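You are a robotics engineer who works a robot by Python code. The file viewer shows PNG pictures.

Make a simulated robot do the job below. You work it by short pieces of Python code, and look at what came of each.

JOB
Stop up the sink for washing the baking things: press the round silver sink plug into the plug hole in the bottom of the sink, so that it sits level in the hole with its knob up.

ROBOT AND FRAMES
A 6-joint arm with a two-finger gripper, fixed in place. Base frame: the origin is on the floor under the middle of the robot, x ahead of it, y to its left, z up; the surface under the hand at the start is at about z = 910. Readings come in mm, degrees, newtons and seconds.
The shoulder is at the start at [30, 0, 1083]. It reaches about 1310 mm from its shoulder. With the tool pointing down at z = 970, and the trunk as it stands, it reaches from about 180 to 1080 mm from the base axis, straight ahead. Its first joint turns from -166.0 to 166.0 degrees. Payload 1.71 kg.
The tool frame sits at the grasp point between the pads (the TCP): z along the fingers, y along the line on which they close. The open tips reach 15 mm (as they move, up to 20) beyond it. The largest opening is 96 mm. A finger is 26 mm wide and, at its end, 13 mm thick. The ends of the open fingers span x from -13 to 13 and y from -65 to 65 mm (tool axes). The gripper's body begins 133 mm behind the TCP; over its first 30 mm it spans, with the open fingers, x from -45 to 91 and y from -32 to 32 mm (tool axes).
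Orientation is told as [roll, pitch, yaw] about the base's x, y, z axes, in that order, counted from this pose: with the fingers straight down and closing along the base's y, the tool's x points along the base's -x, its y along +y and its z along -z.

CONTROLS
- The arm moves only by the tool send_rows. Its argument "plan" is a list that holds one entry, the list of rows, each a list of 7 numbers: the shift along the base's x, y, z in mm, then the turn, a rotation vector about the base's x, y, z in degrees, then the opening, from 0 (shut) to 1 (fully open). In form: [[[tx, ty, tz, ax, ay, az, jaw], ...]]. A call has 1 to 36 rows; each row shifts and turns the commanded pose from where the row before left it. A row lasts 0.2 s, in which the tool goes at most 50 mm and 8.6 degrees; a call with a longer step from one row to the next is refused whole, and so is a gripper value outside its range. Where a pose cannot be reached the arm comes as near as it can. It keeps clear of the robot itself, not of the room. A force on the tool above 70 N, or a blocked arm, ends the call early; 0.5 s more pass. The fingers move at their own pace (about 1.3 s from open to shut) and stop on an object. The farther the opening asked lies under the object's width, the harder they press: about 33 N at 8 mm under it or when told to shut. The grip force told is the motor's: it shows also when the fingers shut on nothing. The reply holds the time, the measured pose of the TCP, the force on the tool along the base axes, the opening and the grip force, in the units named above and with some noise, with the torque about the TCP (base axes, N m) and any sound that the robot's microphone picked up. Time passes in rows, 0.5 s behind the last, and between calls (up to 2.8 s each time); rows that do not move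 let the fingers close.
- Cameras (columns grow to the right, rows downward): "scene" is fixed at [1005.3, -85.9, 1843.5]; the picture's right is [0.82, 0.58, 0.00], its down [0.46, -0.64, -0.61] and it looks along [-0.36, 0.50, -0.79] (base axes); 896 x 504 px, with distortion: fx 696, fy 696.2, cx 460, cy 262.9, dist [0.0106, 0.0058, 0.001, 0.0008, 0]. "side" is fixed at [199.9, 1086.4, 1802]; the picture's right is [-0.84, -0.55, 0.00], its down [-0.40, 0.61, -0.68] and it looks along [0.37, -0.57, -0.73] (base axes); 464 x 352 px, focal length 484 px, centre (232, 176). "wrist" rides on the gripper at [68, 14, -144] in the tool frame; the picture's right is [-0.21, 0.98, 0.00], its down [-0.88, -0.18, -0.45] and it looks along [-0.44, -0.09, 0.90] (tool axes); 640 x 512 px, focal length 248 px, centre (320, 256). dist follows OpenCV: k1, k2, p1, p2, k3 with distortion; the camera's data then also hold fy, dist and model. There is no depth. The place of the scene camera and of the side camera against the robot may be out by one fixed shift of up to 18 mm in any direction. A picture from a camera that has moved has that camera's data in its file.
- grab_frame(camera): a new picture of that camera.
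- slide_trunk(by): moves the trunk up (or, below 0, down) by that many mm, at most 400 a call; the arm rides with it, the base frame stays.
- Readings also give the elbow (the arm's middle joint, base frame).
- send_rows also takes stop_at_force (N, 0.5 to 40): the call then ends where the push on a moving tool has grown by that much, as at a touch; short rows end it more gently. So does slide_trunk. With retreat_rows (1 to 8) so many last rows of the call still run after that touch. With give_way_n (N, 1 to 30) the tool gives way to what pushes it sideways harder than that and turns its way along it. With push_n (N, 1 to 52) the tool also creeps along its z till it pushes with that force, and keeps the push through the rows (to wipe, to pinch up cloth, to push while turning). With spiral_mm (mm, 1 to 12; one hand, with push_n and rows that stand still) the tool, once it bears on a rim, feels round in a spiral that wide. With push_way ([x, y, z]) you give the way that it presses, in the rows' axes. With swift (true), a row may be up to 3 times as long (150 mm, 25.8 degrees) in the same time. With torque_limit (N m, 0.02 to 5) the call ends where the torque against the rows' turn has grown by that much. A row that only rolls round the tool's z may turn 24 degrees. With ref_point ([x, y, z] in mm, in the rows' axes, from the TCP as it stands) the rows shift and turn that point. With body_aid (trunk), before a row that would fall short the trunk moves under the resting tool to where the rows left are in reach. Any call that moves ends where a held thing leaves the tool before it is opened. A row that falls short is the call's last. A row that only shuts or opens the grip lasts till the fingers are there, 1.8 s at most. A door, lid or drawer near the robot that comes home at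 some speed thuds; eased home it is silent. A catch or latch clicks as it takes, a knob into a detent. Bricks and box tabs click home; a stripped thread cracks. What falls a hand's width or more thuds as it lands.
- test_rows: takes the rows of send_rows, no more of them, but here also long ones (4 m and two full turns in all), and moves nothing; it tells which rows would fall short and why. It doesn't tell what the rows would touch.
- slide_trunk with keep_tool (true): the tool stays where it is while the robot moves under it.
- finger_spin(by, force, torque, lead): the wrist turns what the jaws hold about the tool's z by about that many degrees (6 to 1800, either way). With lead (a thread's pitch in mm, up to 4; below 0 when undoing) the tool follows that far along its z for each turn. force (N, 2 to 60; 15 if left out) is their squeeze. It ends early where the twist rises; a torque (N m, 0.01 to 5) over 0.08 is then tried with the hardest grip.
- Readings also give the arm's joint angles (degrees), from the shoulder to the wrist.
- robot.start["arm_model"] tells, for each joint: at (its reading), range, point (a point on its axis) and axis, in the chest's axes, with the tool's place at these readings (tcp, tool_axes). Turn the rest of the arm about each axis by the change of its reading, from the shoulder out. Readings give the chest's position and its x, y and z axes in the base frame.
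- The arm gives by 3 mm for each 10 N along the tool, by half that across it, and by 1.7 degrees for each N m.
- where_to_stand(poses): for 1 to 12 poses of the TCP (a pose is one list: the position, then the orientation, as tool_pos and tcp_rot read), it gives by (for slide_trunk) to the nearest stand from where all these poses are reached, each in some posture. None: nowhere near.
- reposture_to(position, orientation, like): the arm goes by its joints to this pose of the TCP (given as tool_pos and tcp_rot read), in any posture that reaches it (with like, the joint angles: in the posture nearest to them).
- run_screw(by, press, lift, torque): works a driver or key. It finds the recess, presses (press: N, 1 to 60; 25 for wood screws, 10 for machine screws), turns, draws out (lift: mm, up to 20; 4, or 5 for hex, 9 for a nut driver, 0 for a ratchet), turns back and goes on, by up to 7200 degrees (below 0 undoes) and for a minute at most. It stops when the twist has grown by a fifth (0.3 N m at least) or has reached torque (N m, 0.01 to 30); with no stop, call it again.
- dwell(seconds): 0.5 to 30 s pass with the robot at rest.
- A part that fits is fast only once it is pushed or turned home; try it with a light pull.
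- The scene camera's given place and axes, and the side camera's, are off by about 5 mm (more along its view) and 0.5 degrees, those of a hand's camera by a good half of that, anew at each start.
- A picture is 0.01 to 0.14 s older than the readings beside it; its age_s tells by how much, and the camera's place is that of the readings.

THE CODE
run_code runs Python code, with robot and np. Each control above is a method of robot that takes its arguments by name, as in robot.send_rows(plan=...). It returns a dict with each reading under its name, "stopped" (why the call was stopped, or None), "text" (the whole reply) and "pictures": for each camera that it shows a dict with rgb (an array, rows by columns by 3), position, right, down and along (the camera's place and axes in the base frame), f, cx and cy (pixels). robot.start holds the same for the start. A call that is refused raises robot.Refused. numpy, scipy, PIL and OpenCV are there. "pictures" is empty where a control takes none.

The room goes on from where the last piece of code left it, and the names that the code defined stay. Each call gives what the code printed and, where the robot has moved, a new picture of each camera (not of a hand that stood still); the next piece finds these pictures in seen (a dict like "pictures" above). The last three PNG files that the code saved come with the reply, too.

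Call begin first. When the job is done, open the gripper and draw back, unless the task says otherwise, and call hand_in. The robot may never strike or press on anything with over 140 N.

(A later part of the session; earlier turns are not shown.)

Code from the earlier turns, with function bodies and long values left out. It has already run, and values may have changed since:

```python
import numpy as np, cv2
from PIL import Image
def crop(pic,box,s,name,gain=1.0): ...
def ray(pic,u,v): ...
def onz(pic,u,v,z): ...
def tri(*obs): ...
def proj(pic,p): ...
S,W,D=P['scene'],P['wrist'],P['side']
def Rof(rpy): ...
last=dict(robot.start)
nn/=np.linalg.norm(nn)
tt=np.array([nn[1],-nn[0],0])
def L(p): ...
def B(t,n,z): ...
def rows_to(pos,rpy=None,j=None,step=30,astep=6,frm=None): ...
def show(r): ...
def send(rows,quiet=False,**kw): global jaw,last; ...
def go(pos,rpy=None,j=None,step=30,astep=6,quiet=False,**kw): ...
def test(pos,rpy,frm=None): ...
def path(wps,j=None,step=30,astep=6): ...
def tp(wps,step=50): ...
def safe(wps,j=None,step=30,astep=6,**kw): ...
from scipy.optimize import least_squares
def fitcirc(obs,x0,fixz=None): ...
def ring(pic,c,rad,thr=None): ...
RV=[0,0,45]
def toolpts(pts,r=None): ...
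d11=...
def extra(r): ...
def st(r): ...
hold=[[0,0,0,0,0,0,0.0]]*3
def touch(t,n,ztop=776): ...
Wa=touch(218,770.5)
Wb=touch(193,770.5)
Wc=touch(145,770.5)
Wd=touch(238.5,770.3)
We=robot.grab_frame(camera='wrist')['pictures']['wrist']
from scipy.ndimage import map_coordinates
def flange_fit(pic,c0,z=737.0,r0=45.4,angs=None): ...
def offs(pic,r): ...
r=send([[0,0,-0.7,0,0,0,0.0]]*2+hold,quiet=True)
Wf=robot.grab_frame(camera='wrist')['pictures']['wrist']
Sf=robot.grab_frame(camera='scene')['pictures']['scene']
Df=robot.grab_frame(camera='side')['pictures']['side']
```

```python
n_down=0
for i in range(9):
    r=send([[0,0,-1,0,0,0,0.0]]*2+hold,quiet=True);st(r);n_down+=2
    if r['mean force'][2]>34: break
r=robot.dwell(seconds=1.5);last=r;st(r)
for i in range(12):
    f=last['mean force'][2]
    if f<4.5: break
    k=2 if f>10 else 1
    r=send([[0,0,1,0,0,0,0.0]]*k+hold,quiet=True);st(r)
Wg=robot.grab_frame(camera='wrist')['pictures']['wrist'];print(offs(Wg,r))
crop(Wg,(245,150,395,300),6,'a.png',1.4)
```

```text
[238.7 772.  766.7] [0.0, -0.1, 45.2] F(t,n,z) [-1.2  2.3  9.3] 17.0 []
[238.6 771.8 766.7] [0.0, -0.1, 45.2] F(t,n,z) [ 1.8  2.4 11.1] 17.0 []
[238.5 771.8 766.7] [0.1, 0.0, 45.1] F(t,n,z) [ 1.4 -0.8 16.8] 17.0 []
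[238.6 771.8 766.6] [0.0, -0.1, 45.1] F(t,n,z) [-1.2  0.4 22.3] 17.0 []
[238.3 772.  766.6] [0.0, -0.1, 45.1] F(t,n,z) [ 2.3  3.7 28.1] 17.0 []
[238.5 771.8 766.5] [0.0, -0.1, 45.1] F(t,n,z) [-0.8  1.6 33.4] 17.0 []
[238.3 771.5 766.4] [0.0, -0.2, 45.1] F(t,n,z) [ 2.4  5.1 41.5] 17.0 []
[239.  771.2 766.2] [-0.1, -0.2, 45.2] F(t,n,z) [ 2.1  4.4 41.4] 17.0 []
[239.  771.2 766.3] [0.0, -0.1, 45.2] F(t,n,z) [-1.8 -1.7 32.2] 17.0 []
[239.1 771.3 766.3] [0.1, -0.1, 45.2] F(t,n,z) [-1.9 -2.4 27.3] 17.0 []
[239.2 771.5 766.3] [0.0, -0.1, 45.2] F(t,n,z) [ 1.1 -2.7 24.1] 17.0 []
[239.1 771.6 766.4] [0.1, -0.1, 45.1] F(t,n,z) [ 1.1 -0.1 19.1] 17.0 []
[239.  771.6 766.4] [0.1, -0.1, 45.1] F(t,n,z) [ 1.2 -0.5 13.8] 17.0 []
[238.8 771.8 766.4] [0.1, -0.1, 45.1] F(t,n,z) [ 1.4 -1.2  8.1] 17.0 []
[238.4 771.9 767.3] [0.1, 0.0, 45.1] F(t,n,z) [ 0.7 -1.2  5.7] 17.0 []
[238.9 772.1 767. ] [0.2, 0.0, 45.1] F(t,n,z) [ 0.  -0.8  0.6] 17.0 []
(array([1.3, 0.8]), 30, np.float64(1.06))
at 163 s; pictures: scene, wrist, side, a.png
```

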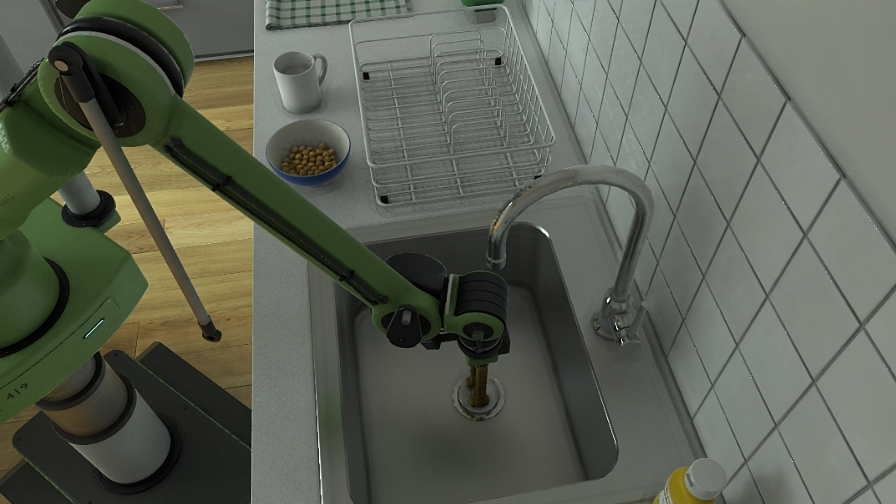

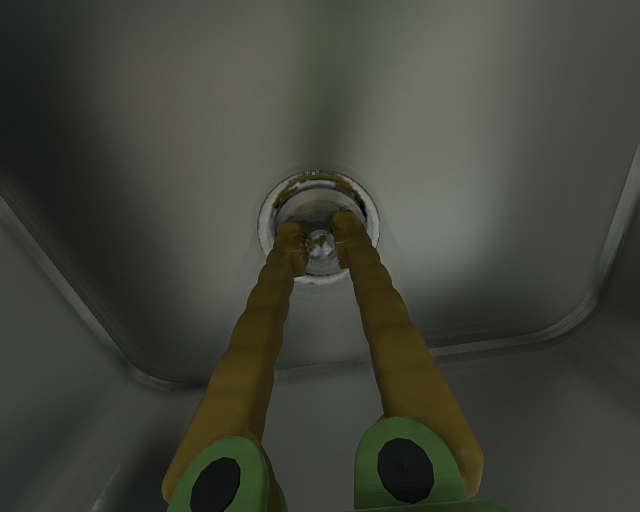

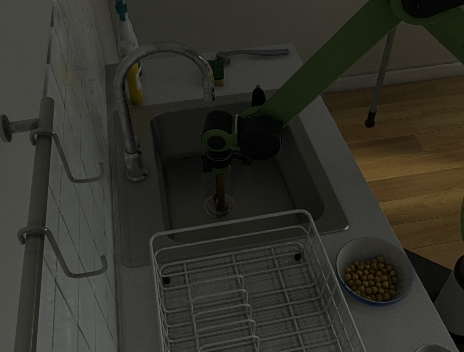

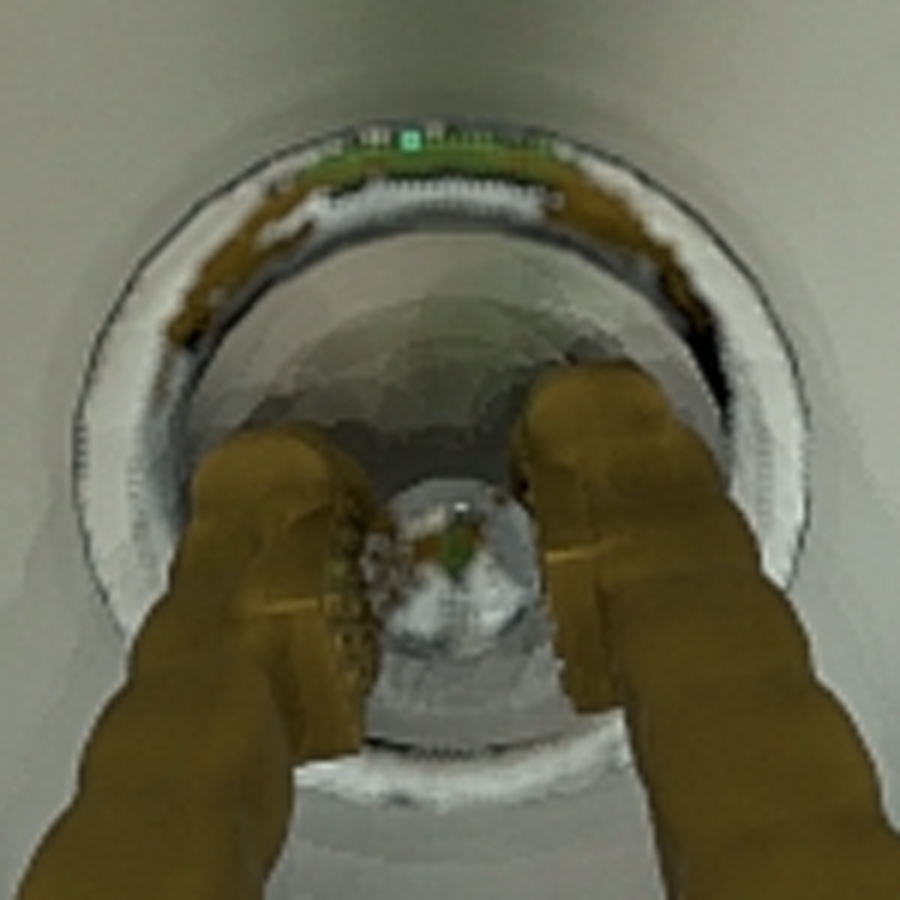

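```python
for i in range(4):
    Wg=robot.grab_frame(camera='wrist')['pictures']['wrist'];o,k,s=offs(Wg,last);print(o,k,s)
    if abs(o[0])<0.55 and abs(o[1])<1.0: break
    d=B(o[0]*0.8,o[1]*0.3,0)
    r=send([[*map(float,d),0,0,0,0.0]]+hold,quiet=True);st(r)
for i in range(7):
    r=send([[0,0,-1,0,0,0,0.0]]*2+hold,quiet=True);st(r)
    if r['mean force'][2]>20: break
r=robot.dwell(seconds=1.0);last=r;st(r)
for i in range(12):
    f=last['mean force'][2]
    if f<7.5: break
    k=2 if f>14 else 1
    r=send([[0,0,1,0,0,0,0.0]]*k+hold,quiet=True);st(r)
Wg=robot.grab_frame(camera='wrist')['pictures']['wrist'];print(offs(Wg,r))
crop(Wg,(245,150,395,300),6,'a.png',1.4)
```

```text
[1.3 0.8] 30 1.05
[240.4 772.  765.7] [0.2, 0.0, 45.1] F(t,n,z) [ 0.1 -0.4 -0.1] 17.0 []
[-0.6 -0.3] 32 0.74
[240.2 771.9 765.7] [-0.1, -0.1, 45.2] F(t,n,z) [1.7 1.  2.8] 17.0 []
[-0.4  0. ] 32 0.82
[240.1 771.8 765.7] [0.1, -0.1, 45.1] F(t,n,z) [1.3 1.2 6.1] 17.0 []
[239.9 771.8 765.6] [0.1, 0.0, 45.1] F(t,n,z) [ 1.4 -1.1 11.6] 17.0 []
[239.3 773.1 766.6] [0.1, -0.1, 45.1] F(t,n,z) [ 2.2  2.5 17.6] 17.0 []
[239.1 772.9 766.5] [0.1, -0.1, 45.1] F(t,n,z) [ 2.1  2.9 22.8] 17.0 []
[239.  772.7 766.5] [0.1, -0.1, 45.1] F(t,n,z) [ 1.7  2.9 22.6] 17.0 []
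[238.5 771.3 766.6] [0.1, -0.1, 45.1] F(t,n,z) [ 1.7 -0.7 19.1] 17.0 []
[238.5 771.3 766.6] [0.1, -0.2, 45.2] F(t,n,z) [-1.6  0.1 13.6] 17.0 []
[238.5 771.3 766.6] [0.1, -0.1, 45.2] F(t,n,z) [-1.5 -0.6 11. ] 17.0 []
[238.5 771.4 766.7] [0.0, 0.0, 45.1] F(t,n,z) [ 1.2 -1.1  8. ] 17.0 []
[238.5 771.5 766.7] [0.0, 0.0, 45.1] F(t,n,z) [ 1.2 -1.3  5.4] 17.0 []
(array([0.3, 0.8]), 32, np.float64(0.81))
at 175 s; pictures: scene, wrist, side, a.png
```

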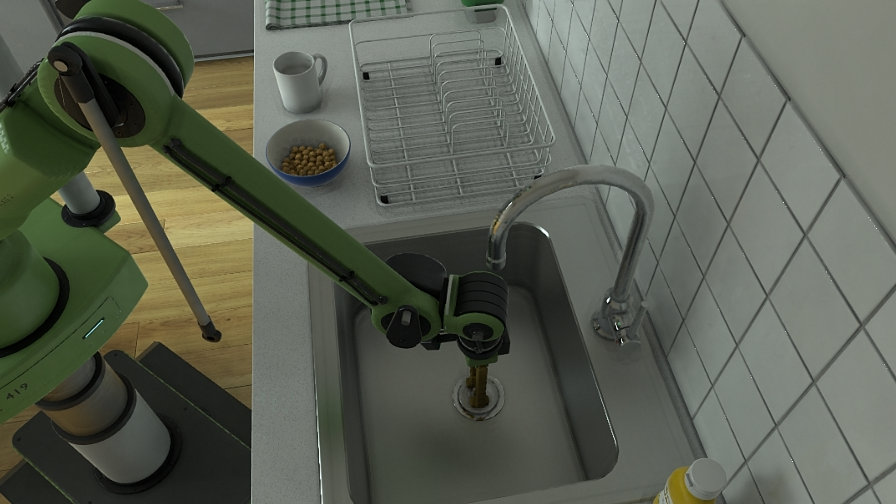

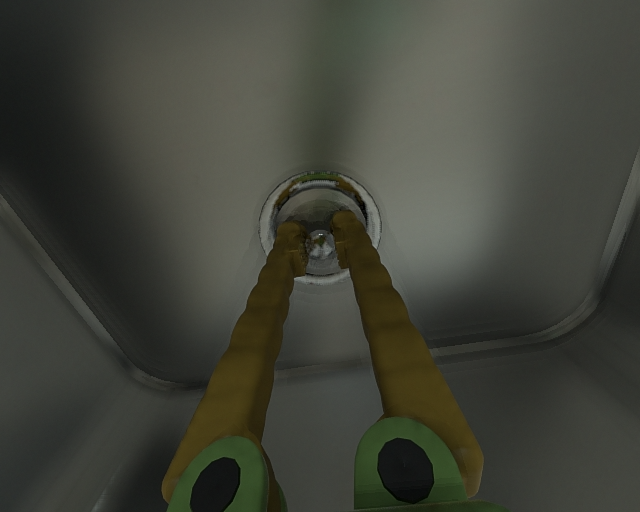

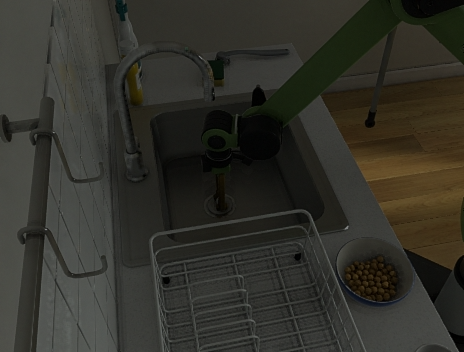

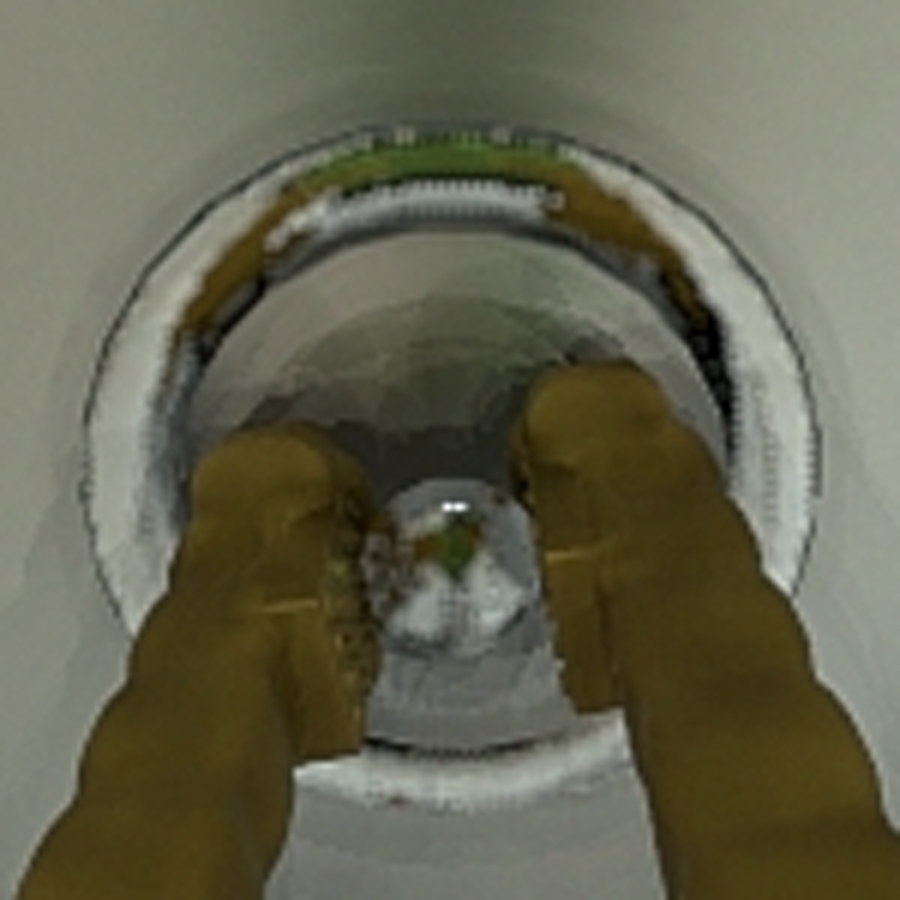

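```python
r=send([[0,0,0.5,0,0,0,0.0],[0,0,0,0,0,0,0.0]],quiet=True);st(r)
r=send([[0,0,0,0,0,0,0.28]]*3,quiet=True);st(r)
r=send([[0,0,2,0,0,0,0.28],[0,0,1,0,0,0,0.45],[0,0,0,0,0,0,0.45],[0,0,0,0,0,0,0.45]],quiet=True);st(r)
p=L(last['tool_pos'])
r=safe([(B(p[0],p[1],798),RV)],j=0.45,step=4,stop_at_force=4)
r=send([[0,0,0,0,0,0,1.0]]*2,quiet=True);st(r)
Wh=robot.grab_frame(camera='wrist')['pictures']['wrist']
crop(Wh,(245,140,395,290),6,'a.png',1.4)
```

```text
[238.5 771.5 766.7] [0.1, 0.0, 45.1] F(t,n,z) [-1.9 -1.5  2.6] 17.0 []
[238.2 771.1 767. ] [-0.1, -0.5, 45.2] F(t,n,z) [-0.6 -0.2  6. ] 26.5 []
[238.  771.5 767.2] [-0.2, -0.3, 45.3] F(t,n,z) [ 0.  -0.4  0. ] 43.4 []
time: 179.8
tool_pos: [716.2, 371.9, 798.4]
tcp_rot: [0.0, 0.1, 44.8]
force: [0.7, -0.6, -0.1]
ft_torque: [0.01, -0.01, -0.01]
finger_gap: 43.4
grasp_force: 0.0
joint angles: [-29.1, 48.2, 0.0, 140.2, -0.4, 89.2, -15.8]
elbow: [353.3, 180.3, 1416.7]
joints allow a turn about the tool's z of: [180.0, -150.0]
trunk travel left (down, up): [-250.0, 140.0]
chest position: [16.9, -1.1, 1081.4]
chest axes: [[0.9999, 0.0, -0.0157], [0.0, 1.0, -0.0001], [0.0157, 0.0001, 0.9999]] 
L [239.1 770.8 798.4]
[239.1 771.2 798.9] [0.1, 0.2, 44.8] F(t,n,z) [ 0.  -0.1 -0. ] 95.8 []
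at 181 s; pictures: scene, wrist, side, a.png
```

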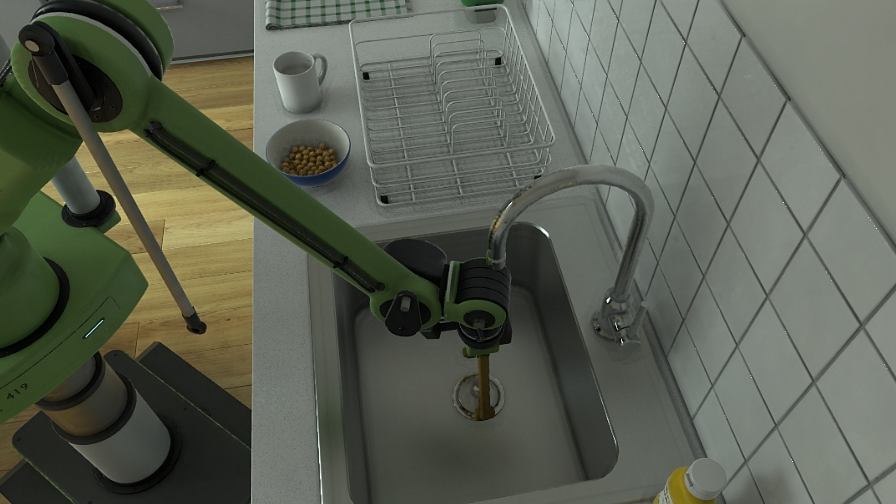

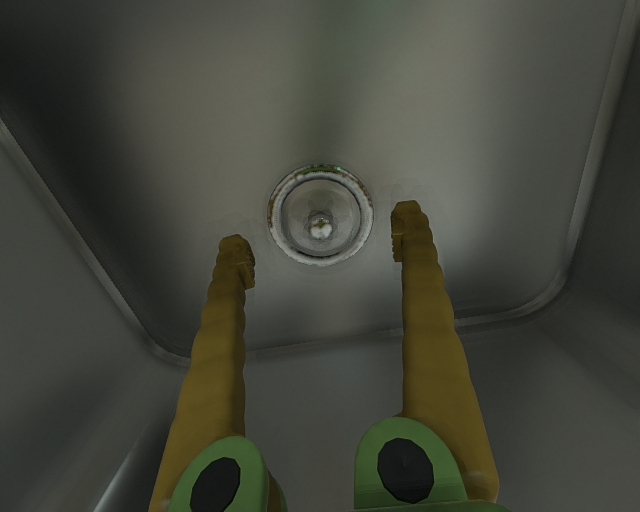

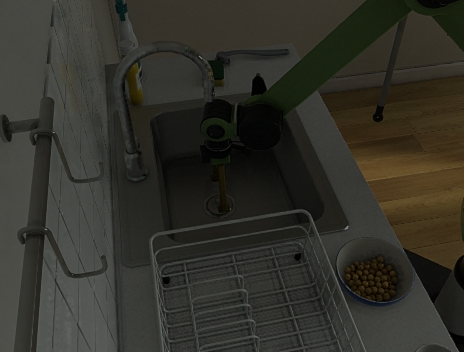

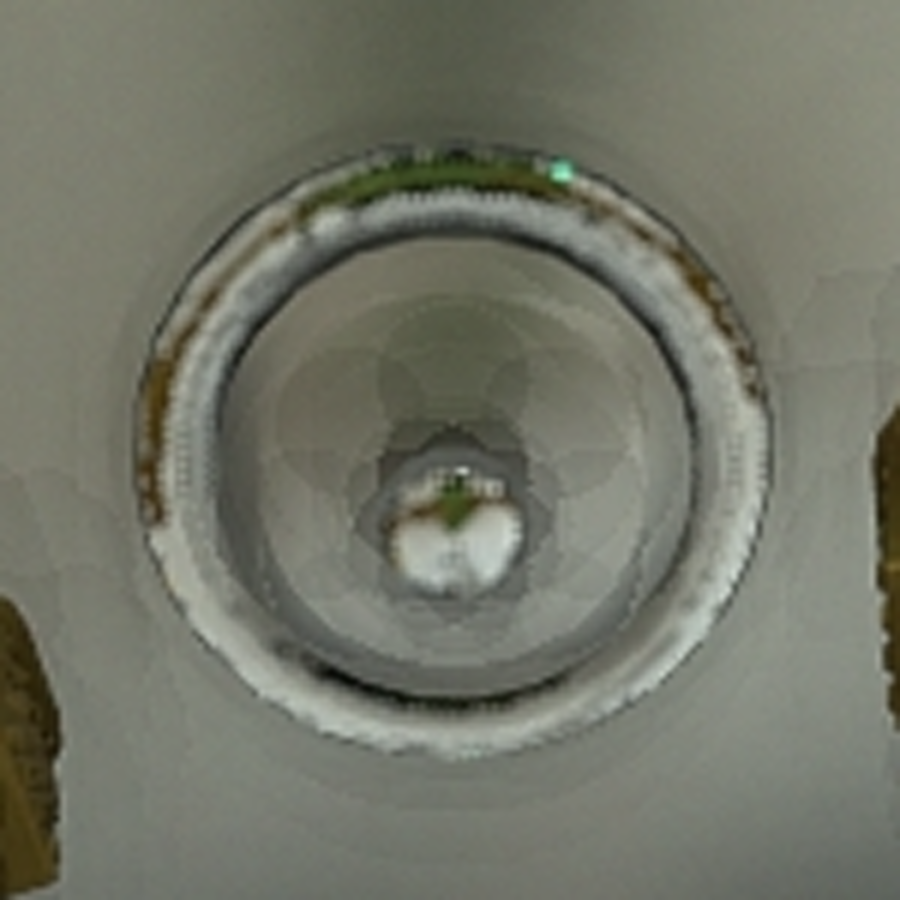

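```python
r=safe([(B(125,720,801),RV)],j=1.0,step=5,stop_at_force=5,quiet=True);st(r)
if r and r['stopped'] is None:
    r=safe([(B(112,700,900),RV),(B(112,680,1080),RV)],j=1.0,step=20)
Wz=robot.grab_frame(camera='wrist')['pictures']['wrist']
Sz=robot.grab_frame(camera='scene')['pictures']['scene']
Dz=robot.grab_frame(camera='side')['pictures']['side']
crop(Sz,(435,350,525,440),10,'a.png',1.4)
crop(Dz,(195,180,245,230),16,'b.png',3.2)
df=np.abs(cv2.GaussianBlur(Sz['rgb'].astype(float),(3,3),0)-cv2.GaussianBlur(S['rgb'].astype(float),(3,3),0))
Image.fromarray(np.clip(df*4,0,255).astype(np.uint8)).save('c.png')
```

```text
[125.5 720.3 802. ] [0.1, 0.2, 44.8] F(t,n,z) [-0.4  0.1 -0.5] 95.8 []
time: 190.6
tool_pos: [561.9, 396.0, 1078.5]
tcp_rot: [-0.4, -0.2, 45.4]
force: [0.0, -0.5, 0.1]
ft_torque: [0.01, 0.01, -0.02]
finger_gap: 95.8
grasp_force: 0.1
joint angles: [-37.9, 16.5, 0.0, 118.7, -0.9, 89.0, -7.5]
elbow: [140.8, 85.5, 1565.6]
joints allow a turn about the tool's z of: [180.0, -160.0]
trunk travel left (down, up): [-250.0, 140.0]
chest position: [17.0, -1.0, 1081.4]
chest axes: [[0.9999, 0.0, -0.0158], [0.0, 1.0, -0.0002], [0.0158, 0.0002, 0.9999]] 
L [ 113.5  678.  1078.5]
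at 191 s; pictures: scene, wrist, side, a.png, b.png, c.png
```

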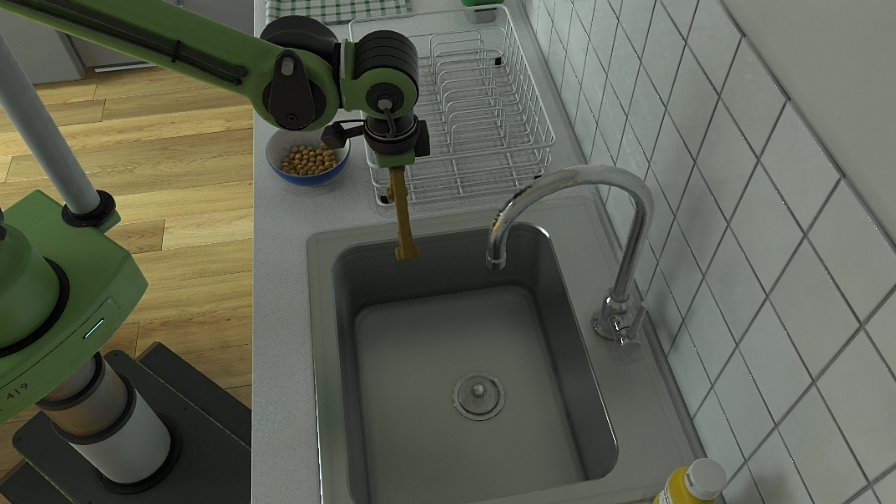

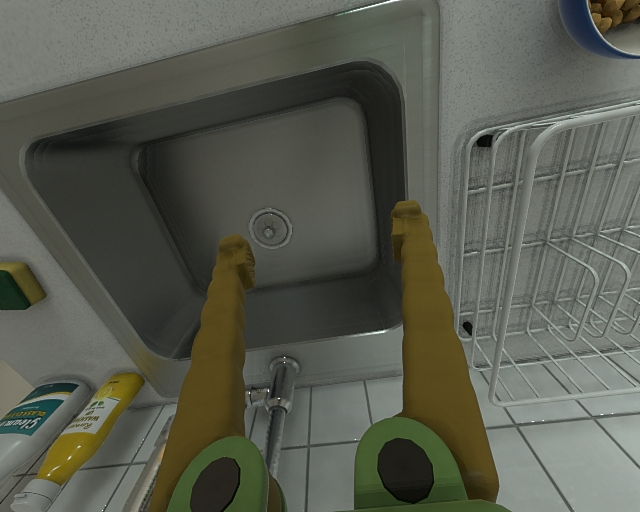

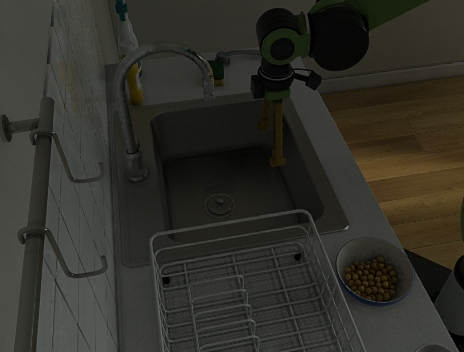

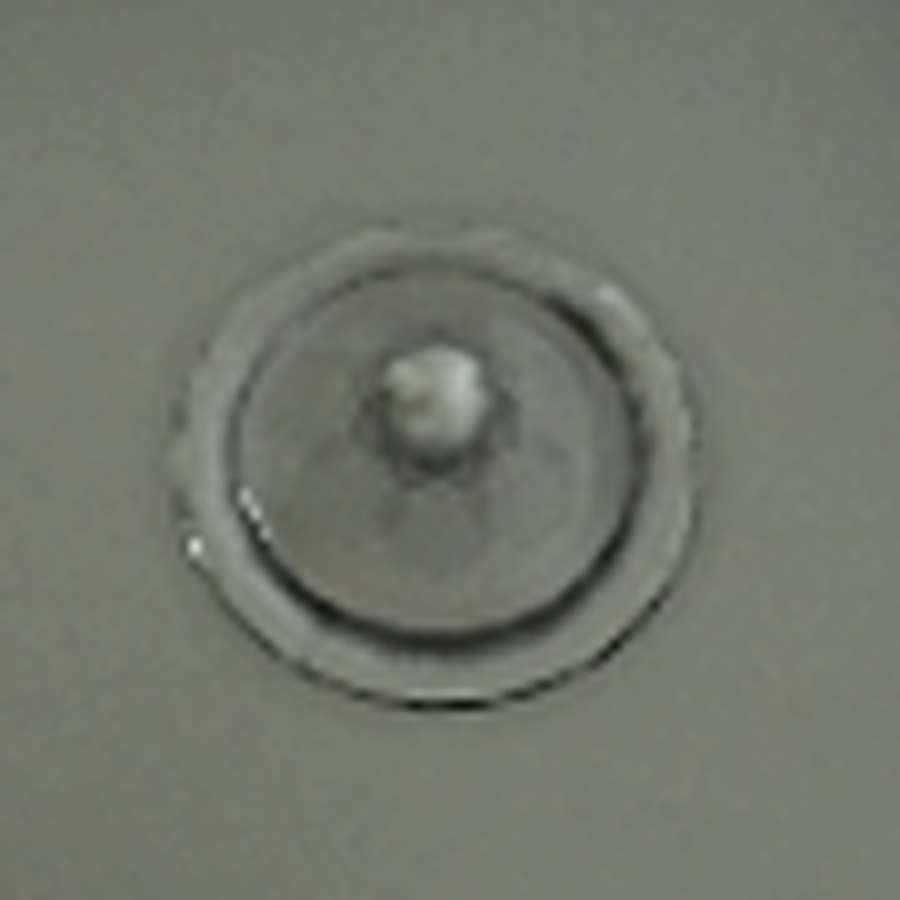

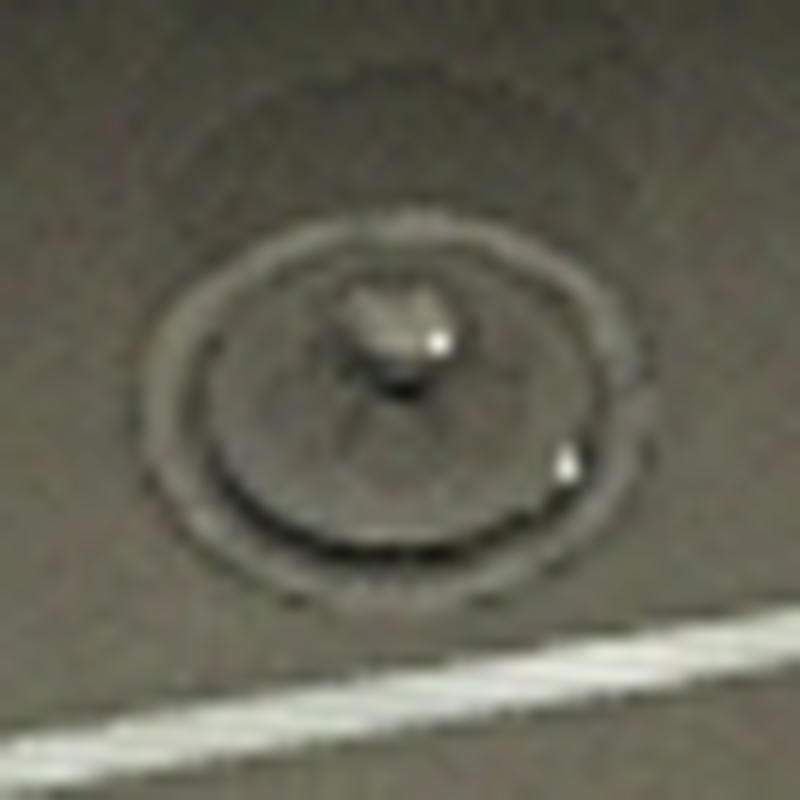

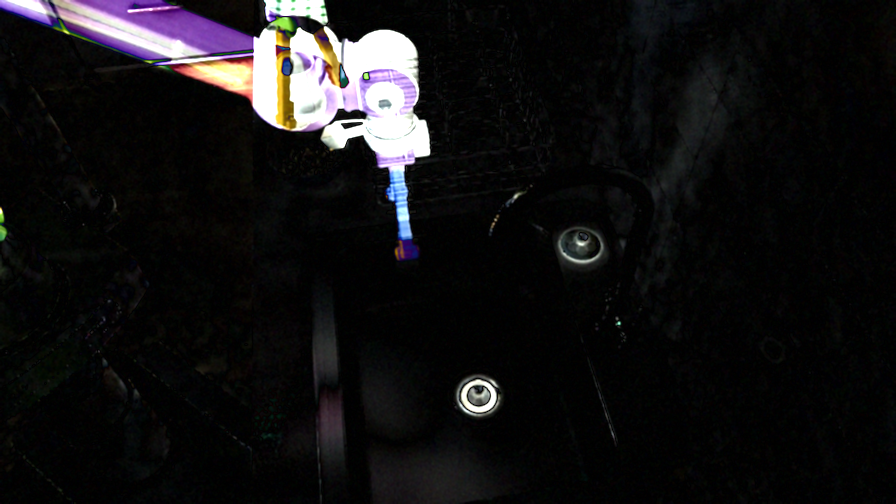

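Request:
hand_in()

```text
Handed in.
```

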